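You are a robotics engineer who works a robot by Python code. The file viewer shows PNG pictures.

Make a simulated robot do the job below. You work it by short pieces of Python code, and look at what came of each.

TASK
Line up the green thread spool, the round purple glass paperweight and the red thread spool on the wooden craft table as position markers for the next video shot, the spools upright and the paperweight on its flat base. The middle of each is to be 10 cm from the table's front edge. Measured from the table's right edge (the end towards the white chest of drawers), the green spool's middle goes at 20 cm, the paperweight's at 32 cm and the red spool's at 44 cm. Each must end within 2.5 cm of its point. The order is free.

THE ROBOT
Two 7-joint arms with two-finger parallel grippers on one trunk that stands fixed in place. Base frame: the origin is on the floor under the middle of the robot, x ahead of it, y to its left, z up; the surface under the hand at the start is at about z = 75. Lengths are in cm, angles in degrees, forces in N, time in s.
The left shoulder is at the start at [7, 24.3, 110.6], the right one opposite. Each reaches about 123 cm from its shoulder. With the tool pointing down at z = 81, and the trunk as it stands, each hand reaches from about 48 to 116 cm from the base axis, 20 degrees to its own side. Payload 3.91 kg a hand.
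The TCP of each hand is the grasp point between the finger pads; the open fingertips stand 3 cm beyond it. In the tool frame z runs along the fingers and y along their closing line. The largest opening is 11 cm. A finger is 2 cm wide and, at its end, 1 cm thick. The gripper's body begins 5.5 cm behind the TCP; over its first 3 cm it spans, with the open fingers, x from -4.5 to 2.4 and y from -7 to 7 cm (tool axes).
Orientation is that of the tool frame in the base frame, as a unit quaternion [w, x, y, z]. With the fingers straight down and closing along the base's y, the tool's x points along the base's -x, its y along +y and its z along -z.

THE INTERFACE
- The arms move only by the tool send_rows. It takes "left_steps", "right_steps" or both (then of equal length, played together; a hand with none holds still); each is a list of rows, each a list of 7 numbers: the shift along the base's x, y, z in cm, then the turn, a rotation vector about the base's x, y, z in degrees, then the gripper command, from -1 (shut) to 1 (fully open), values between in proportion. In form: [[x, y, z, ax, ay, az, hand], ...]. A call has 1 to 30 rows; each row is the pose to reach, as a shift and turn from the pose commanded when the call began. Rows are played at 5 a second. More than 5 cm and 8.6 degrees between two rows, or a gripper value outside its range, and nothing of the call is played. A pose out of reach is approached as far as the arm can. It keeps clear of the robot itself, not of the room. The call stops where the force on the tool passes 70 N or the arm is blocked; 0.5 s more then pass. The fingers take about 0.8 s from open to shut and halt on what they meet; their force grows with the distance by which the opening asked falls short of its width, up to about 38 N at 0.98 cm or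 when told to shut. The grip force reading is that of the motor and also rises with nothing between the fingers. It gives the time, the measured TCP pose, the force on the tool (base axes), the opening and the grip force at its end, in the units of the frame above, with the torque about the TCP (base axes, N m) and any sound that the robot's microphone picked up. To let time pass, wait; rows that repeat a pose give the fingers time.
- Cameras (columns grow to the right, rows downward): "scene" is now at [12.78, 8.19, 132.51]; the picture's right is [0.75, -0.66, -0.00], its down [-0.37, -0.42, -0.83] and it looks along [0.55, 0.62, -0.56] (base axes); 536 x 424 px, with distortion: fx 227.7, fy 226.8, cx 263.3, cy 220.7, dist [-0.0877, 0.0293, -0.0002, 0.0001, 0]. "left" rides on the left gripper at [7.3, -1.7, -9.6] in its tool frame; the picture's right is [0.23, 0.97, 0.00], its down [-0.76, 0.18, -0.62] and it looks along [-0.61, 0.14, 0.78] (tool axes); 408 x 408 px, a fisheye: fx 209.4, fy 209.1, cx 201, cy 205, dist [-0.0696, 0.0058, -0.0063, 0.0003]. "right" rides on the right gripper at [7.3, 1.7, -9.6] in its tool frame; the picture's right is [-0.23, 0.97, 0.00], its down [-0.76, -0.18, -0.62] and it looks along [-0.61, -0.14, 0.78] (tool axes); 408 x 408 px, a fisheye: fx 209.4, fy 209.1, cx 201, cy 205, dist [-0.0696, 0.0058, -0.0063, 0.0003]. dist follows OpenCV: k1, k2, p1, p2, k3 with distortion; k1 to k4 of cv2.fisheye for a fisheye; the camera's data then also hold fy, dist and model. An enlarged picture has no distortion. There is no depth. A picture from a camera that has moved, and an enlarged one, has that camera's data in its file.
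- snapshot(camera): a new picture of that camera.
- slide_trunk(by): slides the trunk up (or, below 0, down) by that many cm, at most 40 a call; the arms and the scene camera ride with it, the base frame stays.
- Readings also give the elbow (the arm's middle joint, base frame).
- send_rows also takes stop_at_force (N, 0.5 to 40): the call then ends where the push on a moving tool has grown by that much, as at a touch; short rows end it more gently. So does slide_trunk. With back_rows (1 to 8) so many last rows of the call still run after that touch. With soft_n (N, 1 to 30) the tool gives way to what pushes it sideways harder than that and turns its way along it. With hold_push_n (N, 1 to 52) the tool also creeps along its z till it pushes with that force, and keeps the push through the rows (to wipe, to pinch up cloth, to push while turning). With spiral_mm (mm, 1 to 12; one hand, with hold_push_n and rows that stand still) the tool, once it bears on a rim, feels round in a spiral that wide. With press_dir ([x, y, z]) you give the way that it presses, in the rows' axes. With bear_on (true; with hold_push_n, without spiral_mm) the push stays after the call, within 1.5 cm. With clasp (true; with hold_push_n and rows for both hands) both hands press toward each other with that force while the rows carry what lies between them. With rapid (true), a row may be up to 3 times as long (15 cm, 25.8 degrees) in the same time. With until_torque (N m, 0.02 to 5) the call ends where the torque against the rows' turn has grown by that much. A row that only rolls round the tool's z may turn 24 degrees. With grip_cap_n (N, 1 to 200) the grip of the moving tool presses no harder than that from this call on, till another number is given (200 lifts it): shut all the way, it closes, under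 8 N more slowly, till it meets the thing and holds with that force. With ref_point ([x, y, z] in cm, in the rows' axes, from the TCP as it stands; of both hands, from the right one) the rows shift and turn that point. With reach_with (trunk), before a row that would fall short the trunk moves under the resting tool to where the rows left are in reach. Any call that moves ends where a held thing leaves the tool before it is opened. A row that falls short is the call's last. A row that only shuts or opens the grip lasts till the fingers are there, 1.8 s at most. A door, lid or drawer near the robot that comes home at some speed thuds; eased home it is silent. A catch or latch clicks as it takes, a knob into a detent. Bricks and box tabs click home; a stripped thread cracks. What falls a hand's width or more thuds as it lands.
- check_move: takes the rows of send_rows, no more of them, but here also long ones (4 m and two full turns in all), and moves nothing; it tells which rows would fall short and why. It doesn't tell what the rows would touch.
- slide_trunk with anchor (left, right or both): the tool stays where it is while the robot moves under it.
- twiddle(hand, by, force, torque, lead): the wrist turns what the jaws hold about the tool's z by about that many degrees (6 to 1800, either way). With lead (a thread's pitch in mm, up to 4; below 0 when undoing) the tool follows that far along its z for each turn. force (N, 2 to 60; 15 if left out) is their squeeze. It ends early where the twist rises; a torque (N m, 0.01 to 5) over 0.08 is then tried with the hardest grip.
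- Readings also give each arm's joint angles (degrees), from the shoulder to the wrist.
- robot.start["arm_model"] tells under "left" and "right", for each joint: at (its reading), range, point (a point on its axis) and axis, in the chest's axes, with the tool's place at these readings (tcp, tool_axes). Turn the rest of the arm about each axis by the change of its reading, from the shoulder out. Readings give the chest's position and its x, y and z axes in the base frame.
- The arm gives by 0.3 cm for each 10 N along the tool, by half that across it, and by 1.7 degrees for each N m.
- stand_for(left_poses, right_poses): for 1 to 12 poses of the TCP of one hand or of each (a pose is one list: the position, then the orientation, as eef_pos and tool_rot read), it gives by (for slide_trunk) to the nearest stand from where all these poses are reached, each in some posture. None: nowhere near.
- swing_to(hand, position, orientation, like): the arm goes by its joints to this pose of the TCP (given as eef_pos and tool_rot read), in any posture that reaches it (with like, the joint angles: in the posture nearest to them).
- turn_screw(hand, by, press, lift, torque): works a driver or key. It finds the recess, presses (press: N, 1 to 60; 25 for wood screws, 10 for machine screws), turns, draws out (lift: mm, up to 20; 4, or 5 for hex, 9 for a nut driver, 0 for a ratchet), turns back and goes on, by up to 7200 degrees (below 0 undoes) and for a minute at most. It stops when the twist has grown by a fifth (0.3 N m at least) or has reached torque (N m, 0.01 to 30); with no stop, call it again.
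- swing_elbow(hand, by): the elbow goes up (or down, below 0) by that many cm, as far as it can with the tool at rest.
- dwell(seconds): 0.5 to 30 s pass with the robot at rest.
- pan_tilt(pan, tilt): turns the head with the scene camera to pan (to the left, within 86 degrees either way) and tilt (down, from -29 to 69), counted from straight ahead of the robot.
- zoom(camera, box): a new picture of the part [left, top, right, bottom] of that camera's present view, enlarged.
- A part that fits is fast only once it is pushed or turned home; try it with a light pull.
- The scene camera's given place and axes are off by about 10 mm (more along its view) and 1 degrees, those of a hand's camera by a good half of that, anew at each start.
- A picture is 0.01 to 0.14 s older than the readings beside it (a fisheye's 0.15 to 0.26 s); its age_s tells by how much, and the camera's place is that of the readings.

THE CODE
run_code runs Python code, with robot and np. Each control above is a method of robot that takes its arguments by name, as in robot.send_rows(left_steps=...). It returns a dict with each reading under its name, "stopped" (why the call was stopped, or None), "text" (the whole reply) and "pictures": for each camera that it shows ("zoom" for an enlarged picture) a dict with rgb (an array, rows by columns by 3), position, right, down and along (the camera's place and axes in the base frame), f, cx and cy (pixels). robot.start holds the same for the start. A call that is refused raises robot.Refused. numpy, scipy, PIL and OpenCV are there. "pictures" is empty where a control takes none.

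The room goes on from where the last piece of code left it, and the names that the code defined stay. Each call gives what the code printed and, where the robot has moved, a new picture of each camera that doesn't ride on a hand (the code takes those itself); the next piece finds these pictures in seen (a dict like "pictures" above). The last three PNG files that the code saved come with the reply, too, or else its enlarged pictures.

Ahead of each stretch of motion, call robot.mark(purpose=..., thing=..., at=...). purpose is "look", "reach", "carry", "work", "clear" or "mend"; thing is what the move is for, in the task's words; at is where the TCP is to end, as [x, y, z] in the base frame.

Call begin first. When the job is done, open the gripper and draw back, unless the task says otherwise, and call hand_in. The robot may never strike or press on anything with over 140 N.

Request:
begin()

```text
The code runs in /workdir/runs/start0.
time_s: 0.0
left_eef_pos: [47.7, 53.66, 97.46]
left_tool_rot: [-0.001, 0.0, 1.0, 0.0]
left_wrist_force: [0.5, -0.9, 0.8]
left_moment: [0.02, -0.02, -0.02]
left_finger_gap: 11.0
left_gripper_force: 0.0
left_joint angles: [-8.7, 72.5, 28.3, 131.6, 88.6, -115.4, 35.5]
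left_elbow: [7.93, 76.07, 95.84]
right_eef_pos: [77.03, 13.44, 98.38]
right_tool_rot: [0.0, -0.001, 1.0, -0.001]
right_wrist_force: [-0.1, 0.3, 0.1]
right_moment: [0.05, 0.02, 0.04]
right_finger_gap: 10.99
right_gripper_force: 0.1
right_joint angles: [73.9, 8.8, -60.5, 89.9, 71.8, -115.5, 72.6]
right_elbow: [59.25, -29.38, 97.51]
trunk travel left (down, up): [-55.1, 38.9]
chest position: [0.95, 0.47, 110.52]
chest axes: [[1.0, -0.0002, -0.0079], [0.0002, 1.0, -0.0046], [0.0079, 0.0046, 1.0]]
head pan, tilt: [48.5, 33.6]
at 0 s; pictures: scene
```

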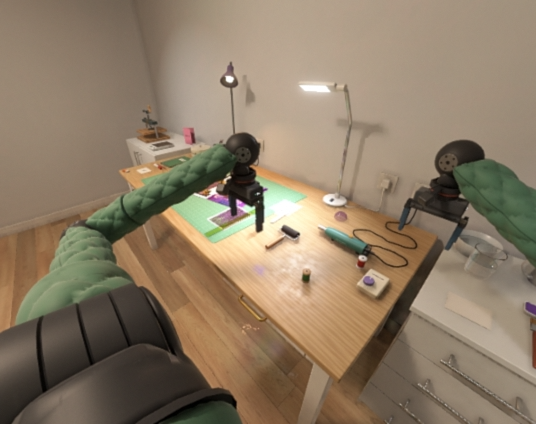

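```python
import numpy as np, cv2
from PIL import Image
print(robot.start.keys())
s=robot.snapshot(camera="scene")
p=s['pictures']['scene']
print({k:v for k,v in p.items() if k!='rgb'})
Image.fromarray(p['rgb']).resize((1608,1272),Image.LANCZOS).save('scene.png')
z=robot.zoom(camera="scene",box=[270,180,450,320])
pz=z['pictures']['zoom']
print({k:v for k,v in pz.items() if k!='rgb'},pz['rgb'].shape)
Image.fromarray(pz['rgb']).save('z1.png')
```

```text
dict_keys(['stopped', 'text', 'time_s', 'left_eef_pos', 'left_tool_rot', 'left_wrist_force', 'left_moment', 'left_finger_gap', 'left_gripper_force', 'left_joint angles', 'left_elbow', 'right_eef_pos', 'right_tool_rot', 'right_wrist_force', 'right_moment', 'right_finger_gap', 'right_gripper_force', 'right_joint angles', 'right_elbow', 'trunk travel left (down, up)', 'chest position', 'chest axes', 'head pan, tilt', 'pictures', 'arm_model'])
{'position': array([ 12.78,   8.19, 132.51]), 'right': array([ 0.7482, -0.6634, -0.0028]), 'down': array([-0.3735, -0.4176, -0.8283]), 'along': array([ 0.5484,  0.6208, -0.5602]), 'f': 227.7, 'cx': 263.3, 'cy': 220.7, 'fy': 226.8, 'dist': array([-0.0877,  0.0293, -0.0002,  0.0001,  0.    ]), 'model': 'radial', 'age_s': 0.028}
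{'position': array([ 12.78,   8.19, 132.51]), 'right': array([ 0.7482, -0.6634, -0.0028]), 'down': array([-0.3735, -0.4176, -0.8283]), 'along': array([ 0.5484,  0.6208, -0.5602]), 'f': 637.9, 'cx': -19.0, 'cy': 122.4, 'age_s': 0.028} (421, 536, 3)
at 0 s; pictures: scene.png, z1.png
```

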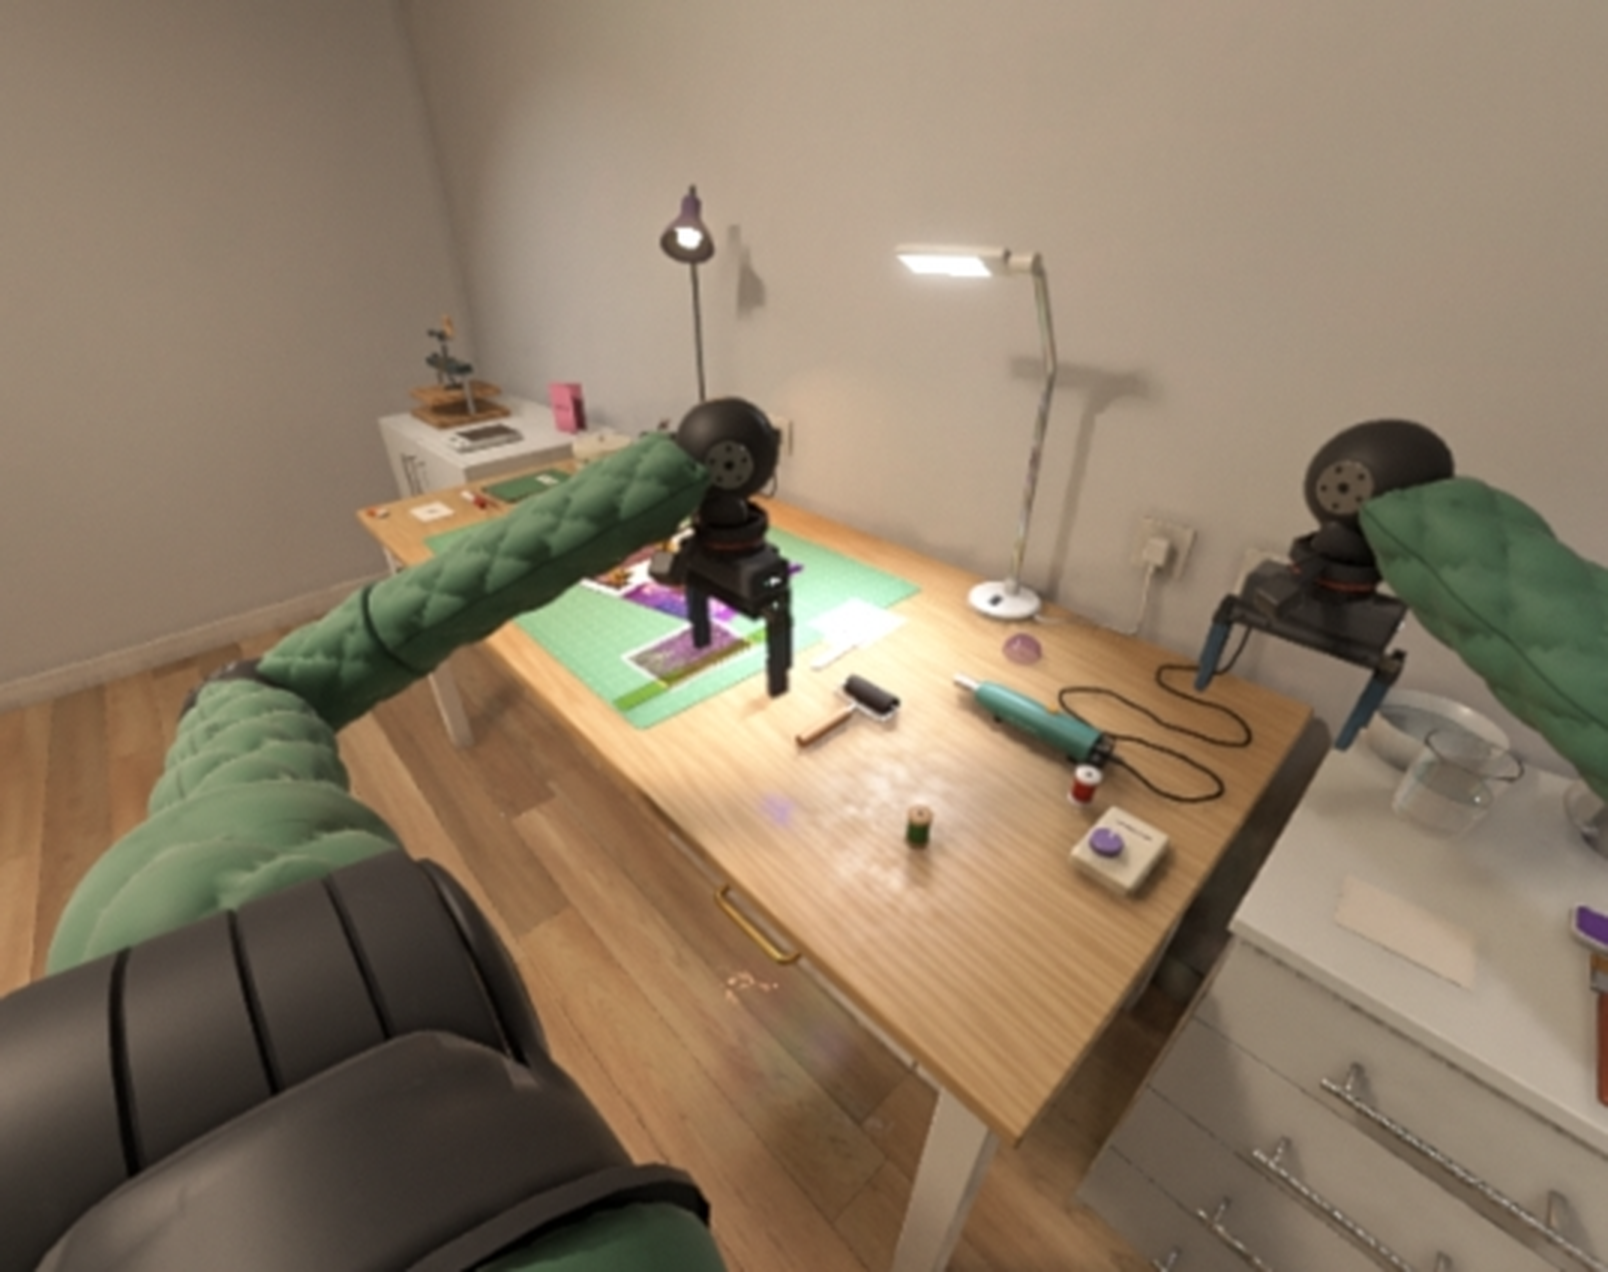

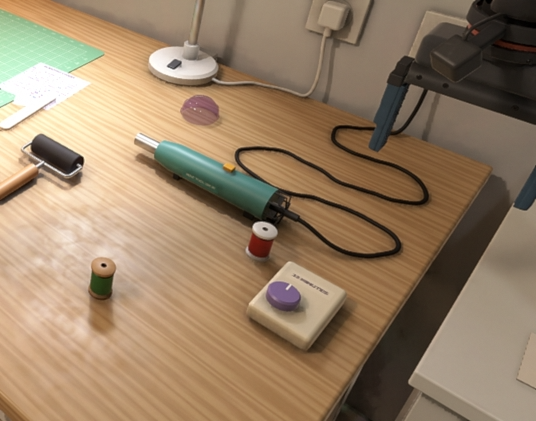

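```python
P={}
P['s0']=p
for c in ['left','right']:
    q=robot.snapshot(camera=c)['pictures'][c]
    P[c+'0']=q
    print({k:v for k,v in q.items() if k!='rgb'})
    Image.fromarray(q['rgb']).resize((1224,1224),Image.LANCZOS).save(c+'.png')
print(robot.start['arm_model'])
```

```text
{'position': array([ 40.37,  51.8 , 107.02]), 'right': array([-2.261e-01,  9.741e-01, -3.000e-04]), 'down': array([0.7623, 0.1771, 0.6226]), 'along': array([ 0.6065,  0.1405, -0.7826]), 'f': 209.4, 'cx': 201.0, 'cy': 205.0, 'fy': 209.1, 'dist': array([-0.0696,  0.0058, -0.0063,  0.0003]), 'model': 'fisheye', 'age_s': 0.192}
{'position': array([ 69.76,  15.14, 107.98]), 'right': array([ 2.295e-01,  9.733e-01, -9.000e-04]), 'down': array([ 0.7616, -0.179 ,  0.6229]), 'along': array([ 0.6061, -0.1438, -0.7823]), 'f': 209.4, 'cx': 201.0, 'cy': 205.0, 'fy': 209.1, 'dist': array([-0.0696,  0.0058, -0.0063,  0.0003]), 'model': 'fisheye', 'age_s': 0.222}
{'left': {'at': [-8.69, 72.47, 28.29, 131.56, 88.61, -115.44, 35.49], 'range': [[-66.0, 170.0], [-23.0, 147.0], [-147.0, 147.0], [2.0, 144.0], [-164.0, 164.0], [-115.0, 115.0], [-172.0, 172.0]], 'point': [[6.13, 15.08, 0.19], [6.13, 23.74, 0.23], [5.43, 39.23, -4.53], [7.27, 75.91, -14.45], [21.1, 70.48, -7.52], [45.85, 52.56, 7.27], [45.93, 52.61, 1.77]], 'axis': [[0.0, -1.0, -0.0046], [0.9897, 0.0007, -0.1432], [0.0432, -0.9549, 0.2937], [0.3489, -0.261, -0.9001], [-0.7291, 0.5278, -0.4357], [-0.5801, -0.8144, -0.0157], [-0.0147, -0.0089, 0.9999]], 'slides': [False, False, False, False, False, False, False], 'tcp': [46.13, 52.73, -11.72], 'tool_axes': [[-0.9999, -0.0004, -0.0147], [-0.0005, 1.0, 0.0089], [0.0147, 0.0089, -0.9999]]}, 'right': {'at': [73.89, 8.83, -60.48, 89.86, 71.8, -115.52, 72.58], 'range': [[-66.0, 170.0], [-23.0, 147.0], [-147.0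, 147.0], [2.0, 144.0], [-164.0, 164.0], [-115.0, 115.0], [-172.0, 172.0]], 'point': [[6.13, -16.1, 0.05], [6.13, -24.76, 0.01], [21.56, -27.23, -4.33], [58.55, -29.81, -12.81], [66.3, -16.69, -6.75], [75.26, 12.42, 8.24], [75.34, 12.47, 2.74]], 'axis': [[0.0, -1.0, -0.0046], [-0.2699, 0.0044, -0.9629], [0.9515, -0.1523, -0.2674], [0.162, -0.4908, 0.8561], [0.2639, 0.8575, 0.4417], [0.9539, -0.3, 0.0124], [0.0155, 0.0078, -0.9998]], 'slides': [False, False, False, False, False, False, False], 'tcp': [75.55, 12.57, -10.76], 'tool_axes': [[-0.9999, 0.0006, -0.0154], [0.0005, 1.0, 0.0078], [0.0155, 0.0078, -0.9998]]}}
at 0 s; pictures: left.png, right.png
```

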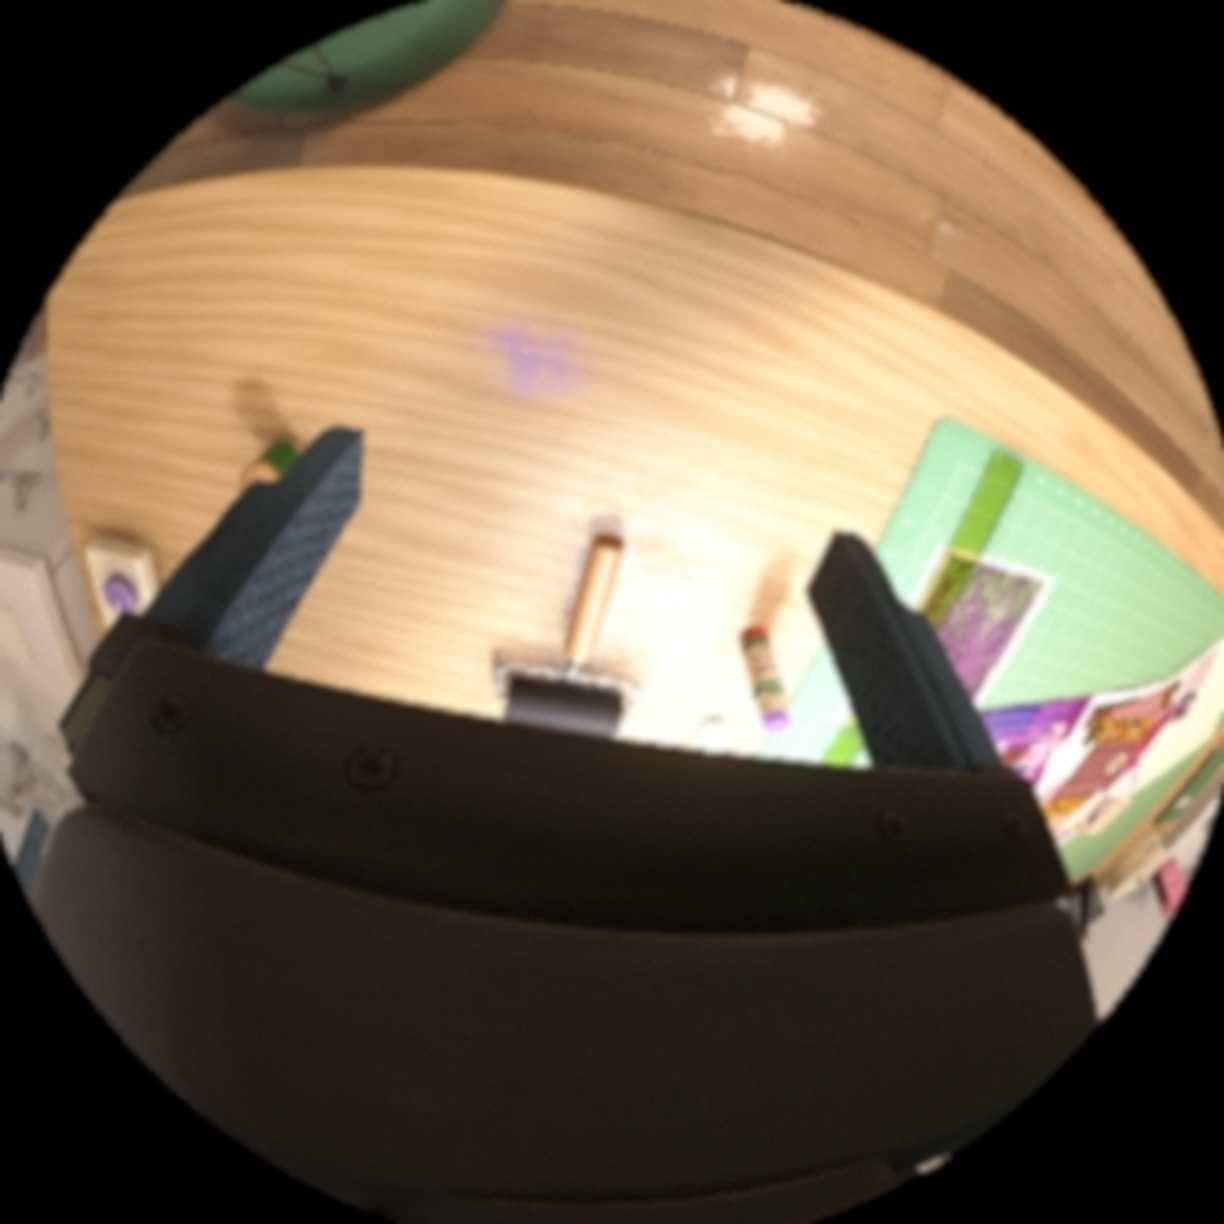

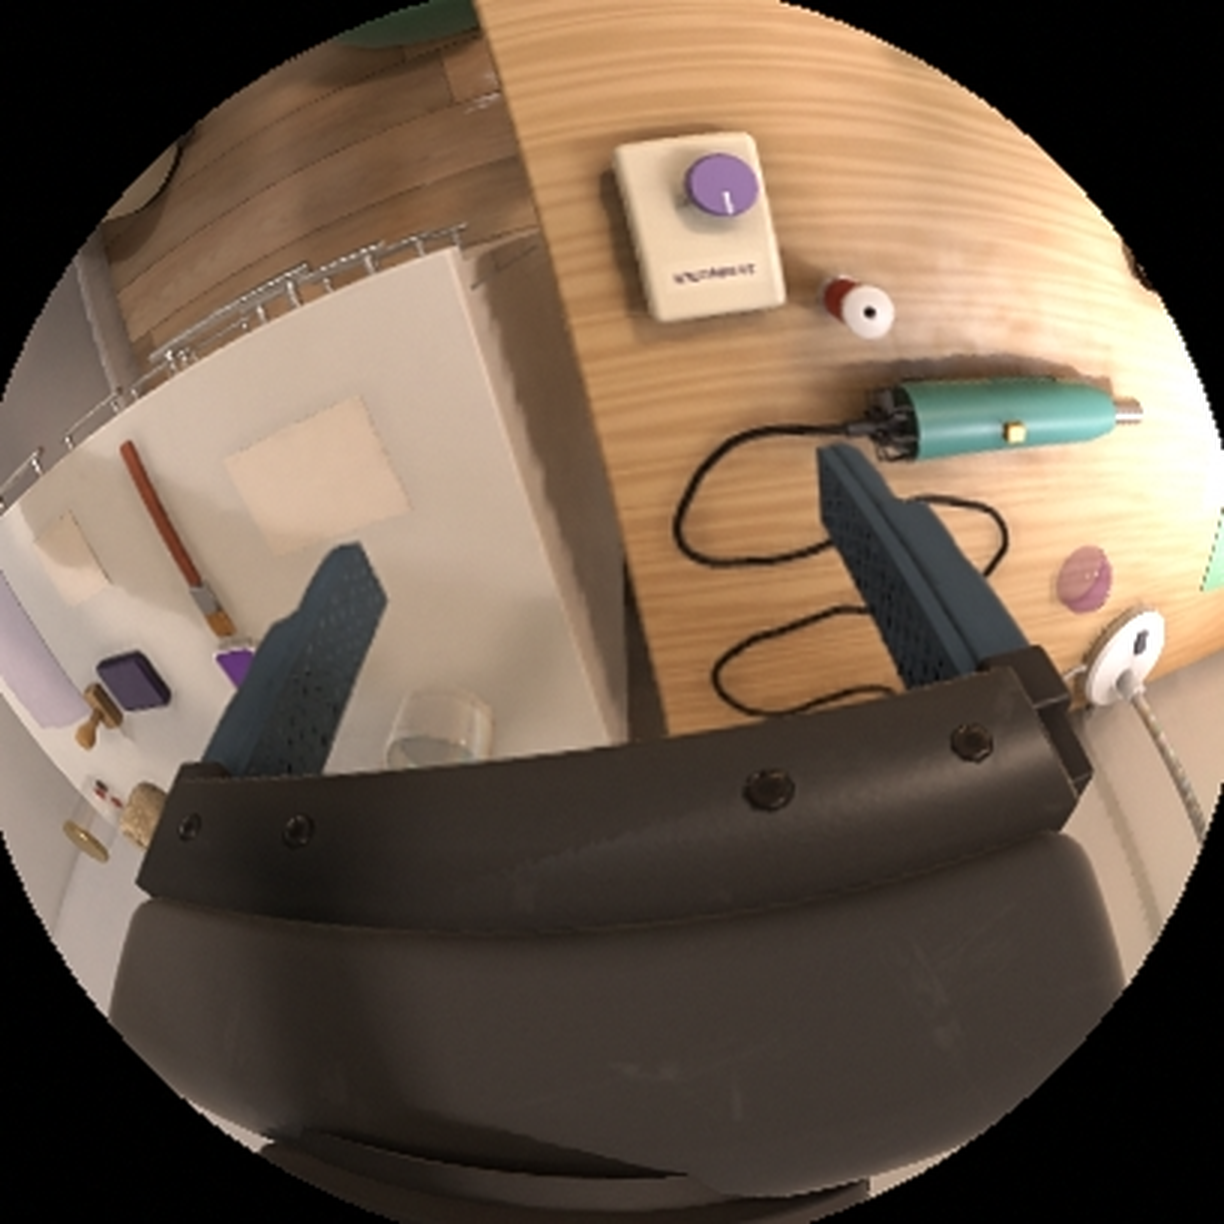

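```python
def proj(c,X):
    X=np.asarray(X,float); d=X-c['position']
    x=d@c['right']; y=d@c['down']; z=d@c['along']
    f=c['f']; fy=c.get('fy',f); m=c.get('model')
    if m=='fisheye':
        r=np.hypot(x,y); th=np.arctan2(r,z); k=c['dist']
        td=th*(1+k[0]*th**2+k[1]*th**4+k[2]*th**6+k[3]*th**8)
        td=np.where(th<1.3,td,1e3)
        return np.stack([c['cx']+f*td*x/np.maximum(r,1e-9),c['cy']+fy*td*y/np.maximum(r,1e-9)],-1)
    z=np.where(z>1e-3,z,1e-3)
    a=x/z;b=y/z
    if m=='radial':
        k1,k2,p1,p2,k3=c['dist']; r2=a*a+b*b; g=1+k1*r2+k2*r2**2+k3*r2**3
        a,b=a*g+2*p1*a*b+p2*(r2+2*a*a), b*g+p1*(r2+2*b*b)+2*p2*a*b
    return np.stack([c['cx']+f*a,c['cy']+fy*b],-1)
def ray(c,uv):
    f=c['f']; fy=c.get('fy',f); m=c.get('model')
    K=np.array([[f,0,c['cx']],[0,fy,c['cy']],[0,0,1.]])
    pt=np.array(uv,float).reshape(1,1,2)
    if m=='fisheye': a,b=cv2.fisheye.undistortPoints(pt,K,np.array(c['dist'],float)).ravel()
    elif m=='radial': a,b=cv2.undistortPointsIter(pt,K,np.array(c['dist'],float),None,None,(3,100,1e-9)).ravel() if hasattr(cv2,'undistortPointsIter') else cv2.undistortPoints(pt,K,np.array(c['dist'],float)).ravel()
    else: a=(uv[0]-c['cx'])/f; b=(uv[1]-c['cy'])/fy
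    d=a*c['right']+b*c['down']+c['along']
    return d/np.linalg.norm(d)
def hit(c,uv,z=75):
    d=ray(c,uv); return c['position']+d*(z-c['position'][2])/d[2]
def tri(obs):
    A=np.zeros((3,3));b=np.zeros(3)
    for c,uv in obs:
        d=ray(c,uv); M=np.eye(3)-np.outer(d,d); A+=M; b+=M@c['position']
    X=np.linalg.solve(A,b)
    return X,[float(np.linalg.norm(np.cross(X-c['position'],ray(c,uv)))) for c,uv in obs]
def ortho(c,xr=(20,110),yr=(0,90),z=75,s=12,grid=10):
    # picture up = +x, left = +y
    xs=xr[1]-np.arange(int((xr[1]-xr[0])*s))/s; ys=yr[1]-np.arange(int((yr[1]-yr[0])*s))/s
    Y,X=np.meshgrid(ys,xs)
    uv=proj(c,np.stack([X,Y,np.full_like(X,z)],-1)).astype(np.float32)
    im=cv2.remap(np.ascontiguousarray(c['rgb']),uv[...,0],uv[...,1],cv2.INTER_CUBIC)
    if grid:
        for x in range(int(np.ceil(xr[0]/grid))*grid,int(xr[1])+1,grid):
            r=int((xr[1]-x)*s); cv2.line(im,(0,r),(im.shape[1],r),(0,255,255),1); cv2.putText(im,f'x{x}',(2,r-2),0,0.5,(0,0,255),1)
        for y in range(int(np.ceil(yr[0]/grid))*grid,int(yr[1])+1,grid):
            r=int((yr[1]-y)*s); cv2.line(im,(r,0),(r,im.shape[0]),(0,255,255),1); cv2.putText(im,f'y{y}',(r+2,14),0,0.5,(0,0,255),1)
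    return im
for k in ['s0','left0','right0']:
    Image.fromarray(ortho(P[k])).save('o_'+k+'.png')
```

```text
at 0 s; pictures: o_s0.png, o_left0.png, o_right0.png
```

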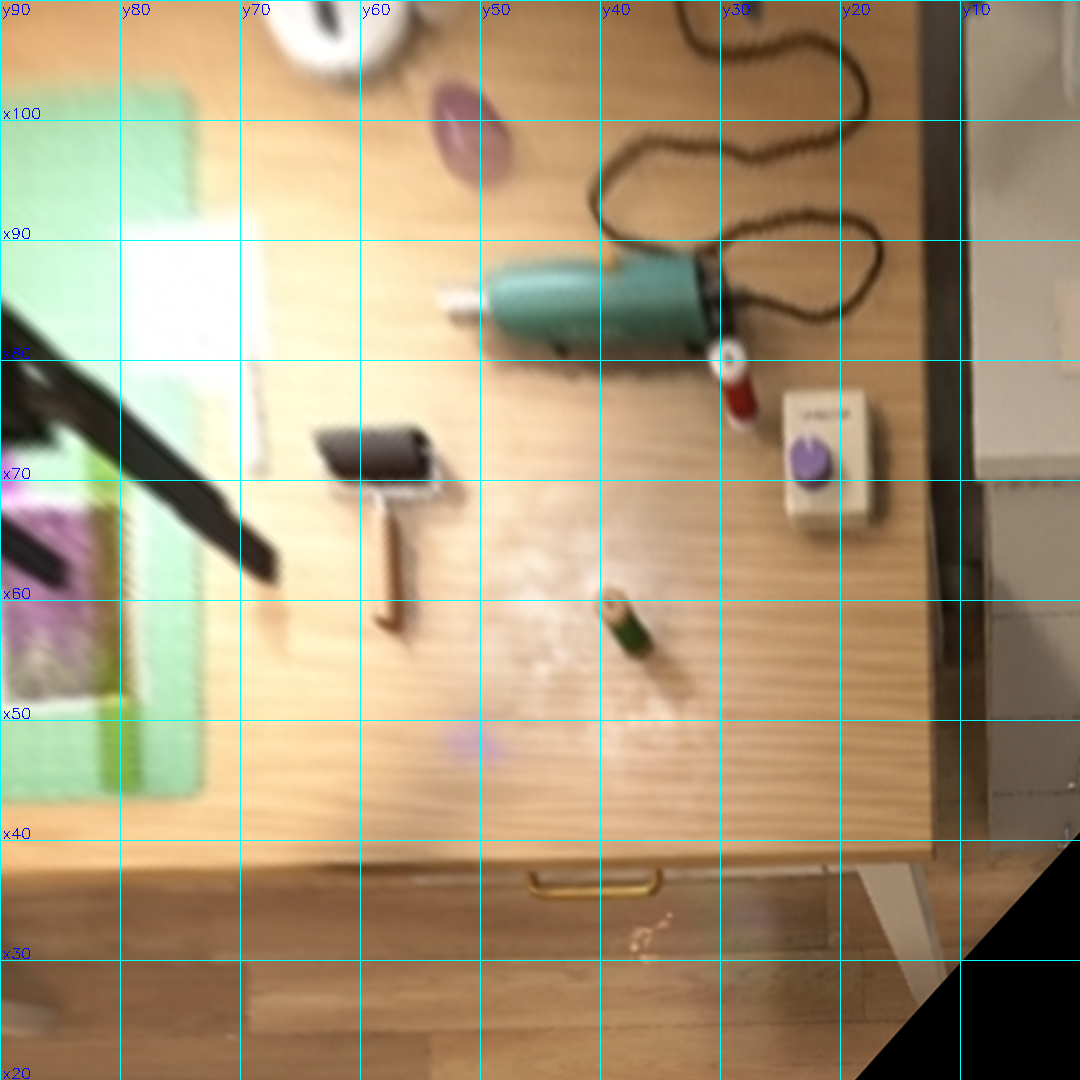

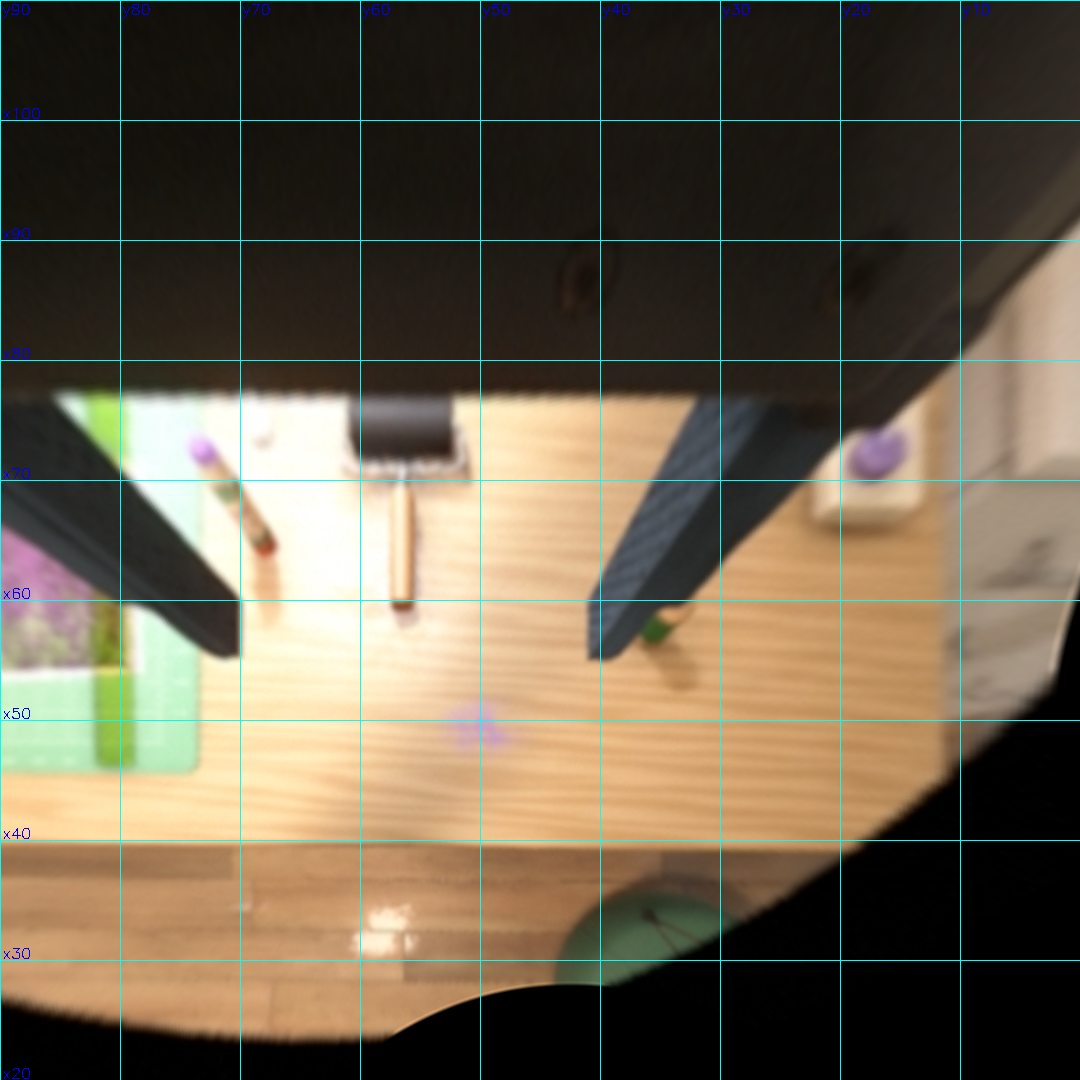

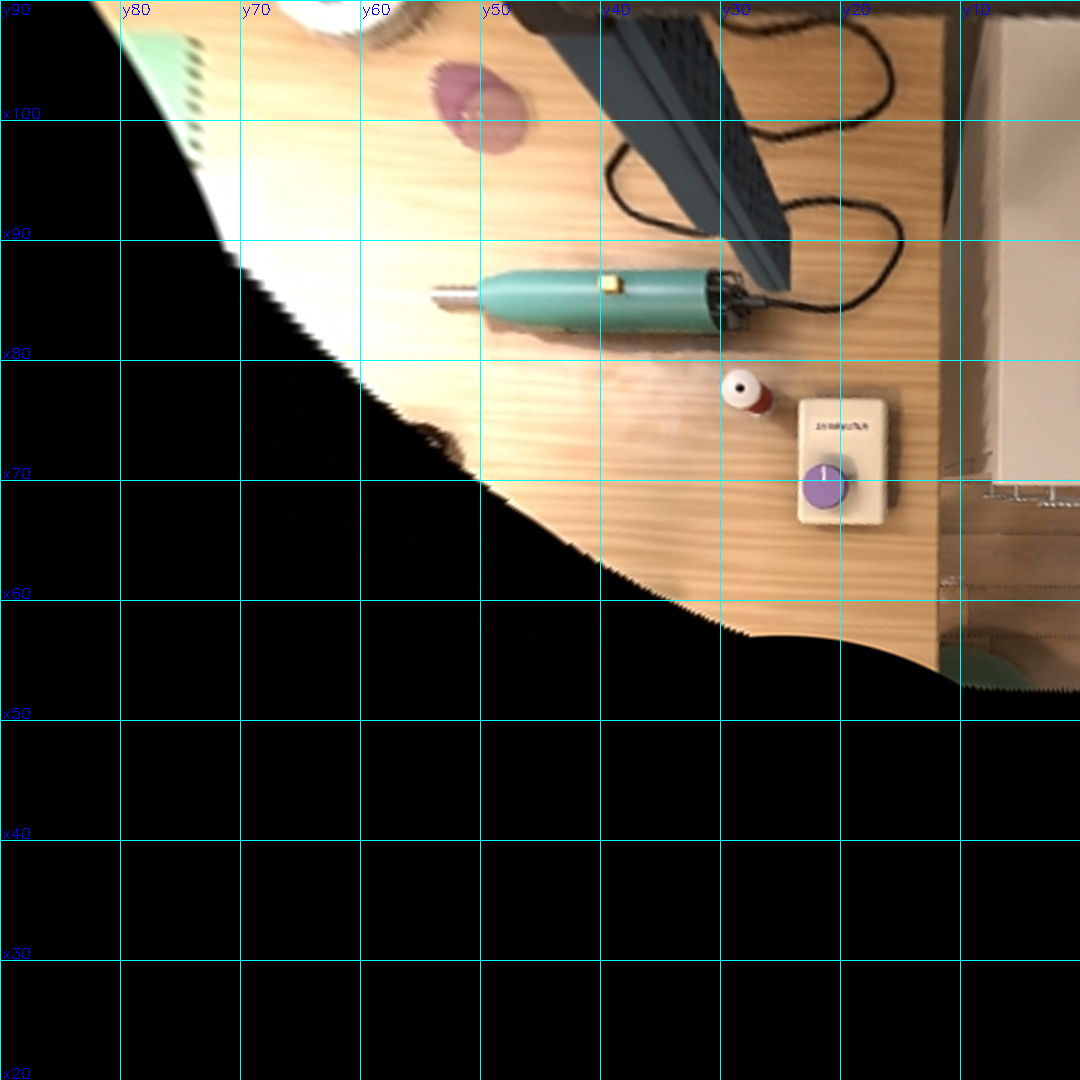

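```python
def Z(cam,box,name=None):
    q=robot.zoom(camera=cam,box=[int(round(b)) for b in box])['pictures']['zoom']
    if name: P[name]=q
    return q
def ZA(cam,cur,X,h,name=None):
    u,v=proj(cur,X); return Z(cam,[u-h,v-h,u+h,v+h],name)
def sheet(qs,fn,sc=1):
    H=max(q['rgb'].shape[0] for q in qs)
    im=np.concatenate([np.pad(q['rgb'],((0,H-q['rgb'].shape[0]),(0,0),(0,0))) for q in qs],1)
    print(fn,[q['rgb'].shape for q in qs])
    Image.fromarray(im).resize((im.shape[1]*sc,im.shape[0]*sc),Image.LANCZOS).save(fn)
a=[Z('scene',[286,255,326,295],'sg'),Z('scene',[342,241,382,281],'sr'),Z('scene',[321,196,361,236],'sp')]
sheet(a,'a.png')
b=[Z('right',[260,77,312,129],'rr'),Z('right',[335,167,387,219],'rp'),Z('left',[65,128,117,180],'lg')]
sheet(b,'b.png')
c=[Z('scene',[110,130,220,215]),Z('scene',[280,70,400,220],'slamp'),Z('scene',[200,170,310,250])]
sheet(c,'c.png')
```

```text
a.png [(421, 536, 3), (421, 536, 3), (421, 536, 3)]
b.png [(408, 408, 3), (408, 408, 3), (408, 408, 3)]
c.png [(421, 536, 3), (421, 536, 3), (421, 536, 3)]
at 0 s; pictures: a.png, b.png, c.png
```

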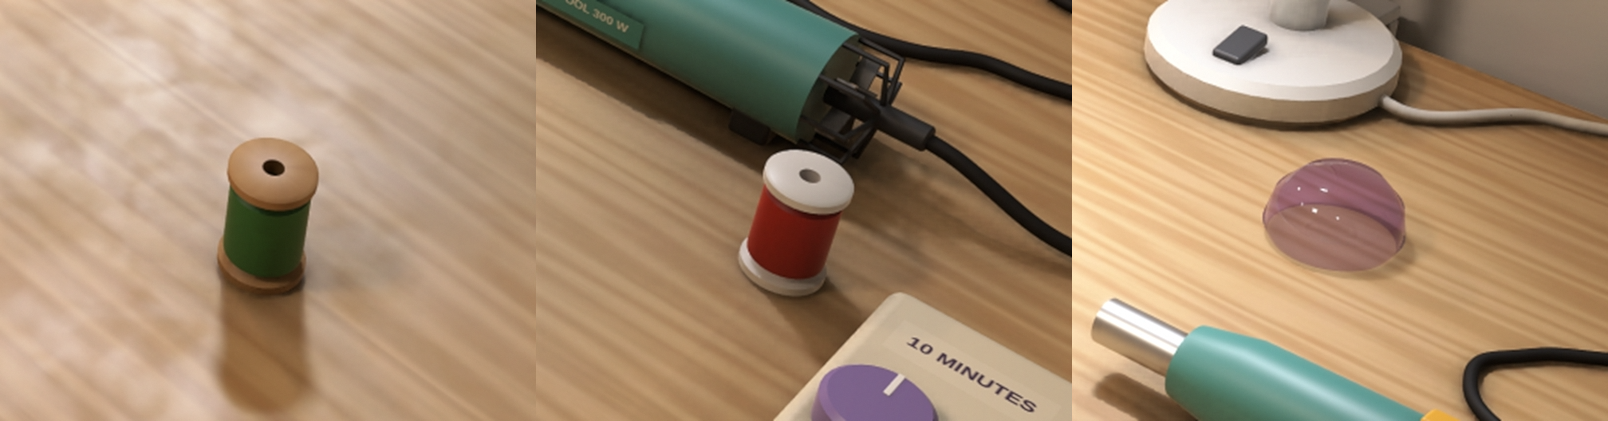

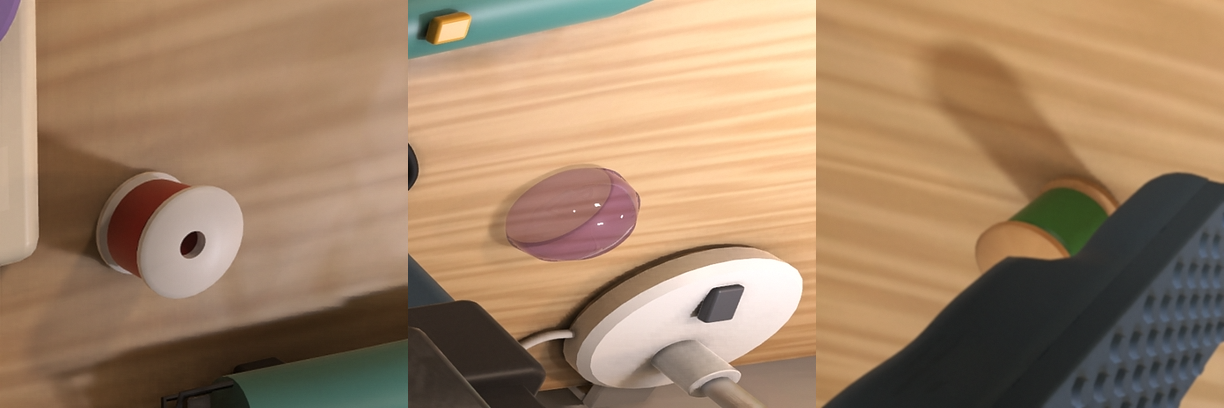

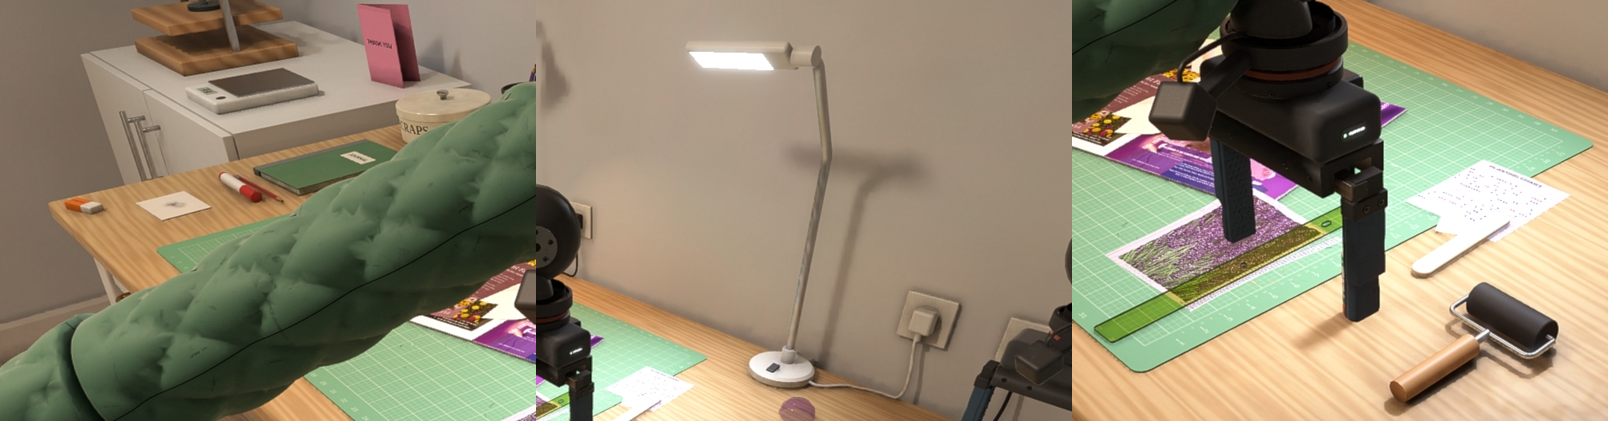

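```python
np.set_printoptions(precision=2,suppress=True)
print('red top',tri([(P['sr'],(809-536,176)),(P['rr'],(192,245))]))
for z in [78.5,79,79.5]:
    print(z,'red',hit(P['sr'],(273,176),z),hit(P['rr'],(192,245),z),'green',hit(P['sg'],(273,168),z),hit(P['lg'],(1022-816,262),z))
print('pw base',hit(P['sp'],(1336-1072,238)),hit(P['rp'],(559-408,205)),tri([(P['sp'],(1336-1072,238)),(P['rp'],(559-408,205))]))
print('pw dia',hit(P['sp'],(1266-1072,230)),hit(P['sp'],(1406-1072,243)))
print('green base',hit(P['sg'],(261,262)),hit(P['sg'],(218,258)),hit(P['sg'],(305,266)))
print('red base',hit(P['sr'],(783-536,266)),hit(P['rr'],(142,222)))
print('lamp base',hit(P['slamp'],(782-536,370),76.5),hit(P['rp'],(685-408,325),77))
for n,uv in [('head tip',(690-536,50)),('head joint',(815-536,57)),('elbow',(827-536,160)),('foot',(789-536,355))]:
    d=ray(P['slamp'],uv);o=P['slamp']['position']
    print(n,[o+d*(x-o[0])/d[0] for x in (80,90,100,110,115)])
Image.fromarray(P['sp']['rgb'][130:300,160:360]).resize((1200,1020),Image.LANCZOS).save('a.png')
Image.fromarray(P['rp']['rgb'][140:290,70:260]).resize((1140,900),Image.LANCZOS).save('b.png')
q=Z('right',[330,190,408,300],'rlamp'); sheet([q],'c.png',2)
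```

```text
red top (array([77.31, 27.98, 77.2 ]), [0.39862545124463034, 0.39862545124464754])
78.5 red [75.98 27.93 78.5 ] [76.94 27.02 78.5 ] green [56.8  37.12 78.5 ] [57.55 35.66 78.5 ]
79 red [75.4  27.74 79.  ] [76.82 26.82 79.  ] green [56.39 36.85 79.  ] [57.24 35.95 79.  ]
79.5 red [74.81 27.56 79.5 ] [76.7  26.62 79.5 ] green [55.99 36.59 79.5 ] [56.94 36.23 79.5 ]
pw base [96.88 49.42 75.  ] [99.98 49.05 75.  ] (array([103.3 ,  52.7 ,  70.97]), [0.3627986550446234, 0.36279865504461367])
pw dia [95.12 51.85 75.  ] [98.82 47.14 75.  ]
green base [56.24 36.68 75.  ] [55.35 37.69 75.  ] [57.16 35.65 75.  ]
red base [75.29 27.58 75.  ] [76.74 26.8  75.  ]
lamp base [106.77  59.44  76.5 ] [111.12  59.22  77.  ]
head tip [array([ 80.  ,  65.49, 128.98]), array([ 90.  ,  74.01, 128.45]), array([100.  ,  82.53, 127.93]), array([110.  ,  91.06, 127.4 ]), array([115.  ,  95.32, 127.14])]
head joint [array([ 80.  ,  48.19, 128.83]), array([ 90.  ,  54.14, 128.29]), array([100.  ,  60.09, 127.74]), array([110.  ,  66.04, 127.19]), array([115.  ,  69.02, 126.92])]
elbow [array([ 80.  ,  44.48, 119.18]), array([ 90.  ,  49.88, 117.19]), array([100.  ,  55.27, 115.21]), array([110.  ,  60.67, 113.22]), array([115.  ,  63.37, 112.23])]
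foot [array([80.  , 44.27, 94.97]), array([90.  , 49.64, 89.38]), array([100. ,  55. ,  83.8]), array([110.  ,  60.37,  78.21]), array([115.  ,  63.05,  75.42])]
c.png [(408, 408, 3)]
at 0 s; pictures: a.png, b.png, c.png
```

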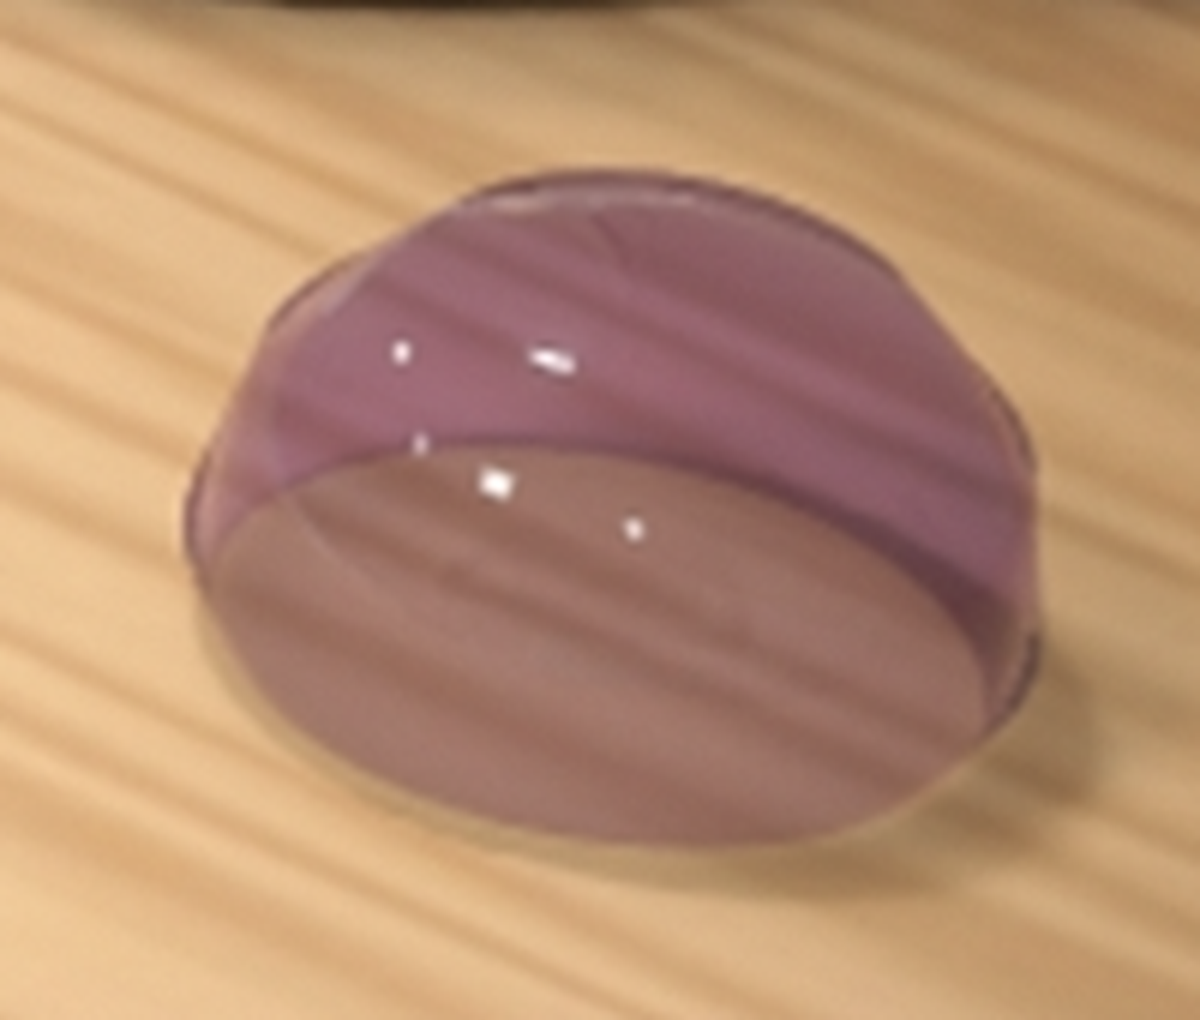

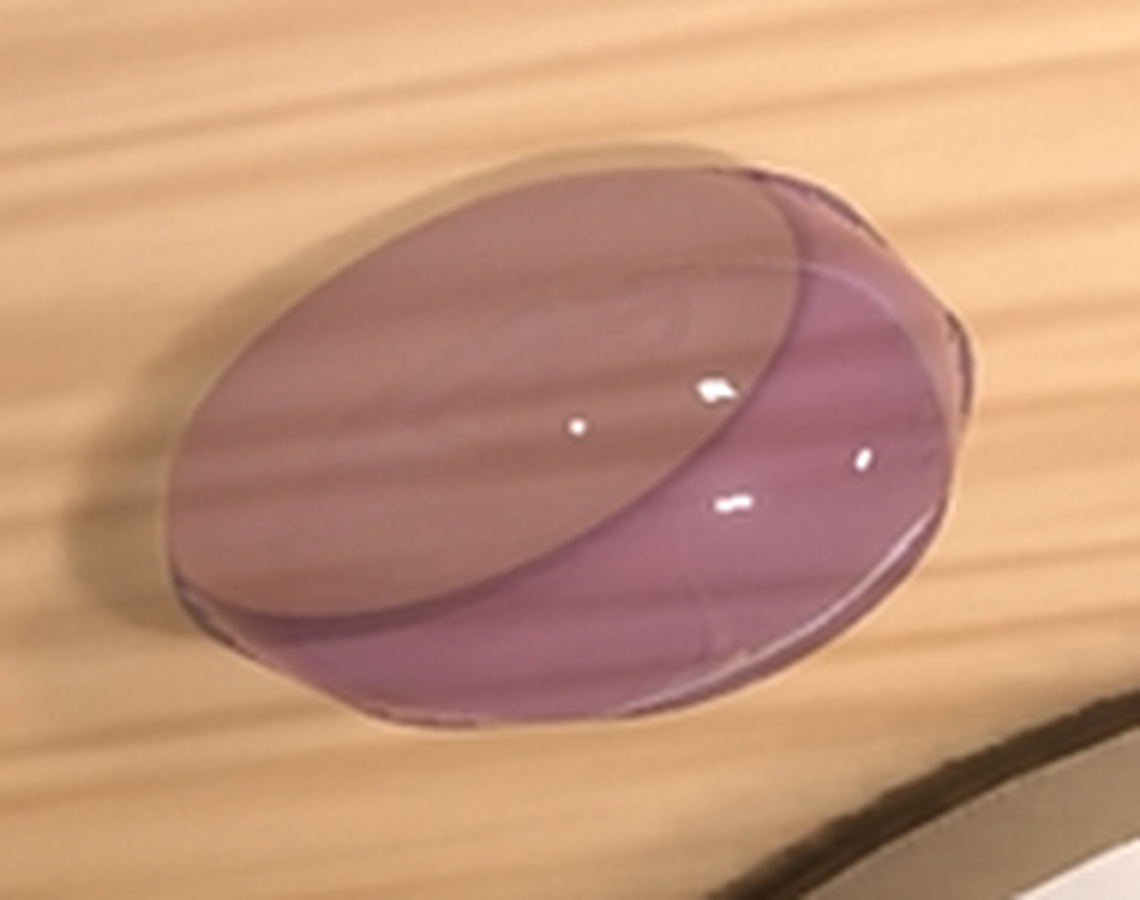

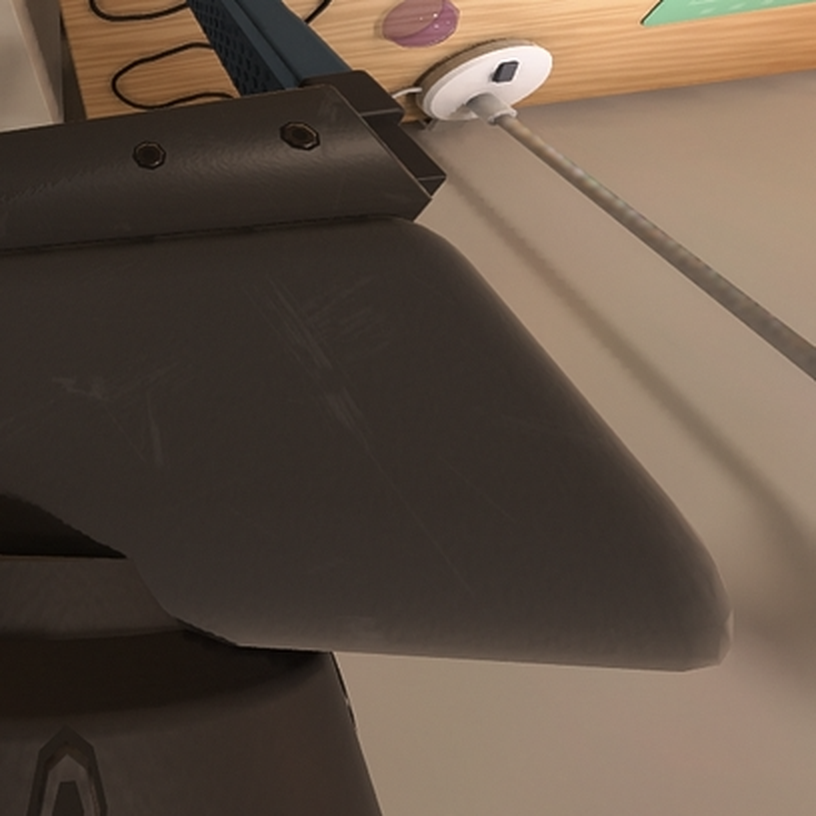

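```python
from scipy.spatial.transform import Rotation as Rot
def q2R(q): return Rot.from_quat([q[1],q[2],q[3],q[0]]).as_matrix()
S=robot.start
def toolpts(st,h,pts): return np.array(st[h+'_eef_pos'])+np.array(pts,float)@q2R(st[h+'_tool_rot']).T
ims=[]
for h in ['left','right']:
    qs=[]
    for sg in (-1,1):
        X=toolpts(S,h,[[0,sg*5.8,1.0]])[0]
        q=ZA(h,P[h+'0'],X,40,f'{h}_f{sg}')
        im=cv2.resize(q['rgb'],None,fx=2,fy=2,interpolation=cv2.INTER_CUBIC)
        im=(255*(im/255.)**0.6).astype(np.uint8)
        for x in(-1,0,1):
            for y in (5.5,6.5):
                for z in (3,0):
                    u,v=proj(q,toolpts(S,h,[[x,sg*y,z]])[0])
                    cv2.circle(im,(int(2*u+.5),int(2*v+.5)),3,(255,0,0) if y==5.5 else (255,255,0),-1)
        qs.append({'rgb':im})
    sheet(qs,h+'.png')
print(robot.check_move(right_steps=[[-0.3,13.4,-19.5,0,0,0,0],[-0.3,13.4,-10,0,0,0,0],[-27.3,42.3,-10,0,0,0,0],[-27.3,42.3,-19.5,0,0,0,0]]))
print(robot.check_move(left_steps=[[9.3,-17.6,-18.5,0,0,0,0],[2,-22,-18.5,0,0,0,0],[2,-22,-8,0,0,0,0],[52,-4.6,-8,0,0,0,0],[52,-4.6,-19.2,0,0,0,0],[52,-4.6,-8,0,0,0,0],[2,-10,-10,0,0,0,0],[2,-10,-19.2,0,0,0,0]]))
```

```text
left.png [(816, 816, 3), (816, 816, 3)]
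right.png [(816, 816, 3), (816, 816, 3)]
{'stopped': None, 'text': 'right hand would fall short: row 3, 4 (row 3: the arm would meet the other arm; short by 8.6 cm and 0.0 degrees; no clear posture reaches the last pose from here; it does with the tool turned by [21.0, 21.0, 0.0] degrees about the base axes; with reach_with the robot looks for a place from which the rows are in reach)', 'right hand would fall short': 'row 3, 4 (row 3: the arm would meet the other arm; short by 8.6 cm and 0.0 degrees; no clear posture reaches the last pose from here; it does with the tool turned by [21.0, 21.0, 0.0] degrees about the base axes; with reach_with the robot looks for a place from which the rows are in reach)', 'pictures': {}}
{'stopped': None, 'text': 'left hand would fall short: row 4, 5, 6 (row 4: joint 1, 2 at its end (1 is at the shoulder); short by 2.1 cm and 0.0 degrees; another posture of the arm reaches the last pose; with reach_with the robot looks for a place from which the rows are in reach)', 'left hand would fall short': 'row 4, 5, 6 (row 4: joint 1, 2 at its end (1 is at the shoulder); short by 2.1 cm and 0.0 degrees; another posture of the arm reaches the last pose; with reach_with the robot looks for a place from which the rows are in reach)', 'pictures': {}}
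at 0 s; pictures: scene, left.png, right.png
```

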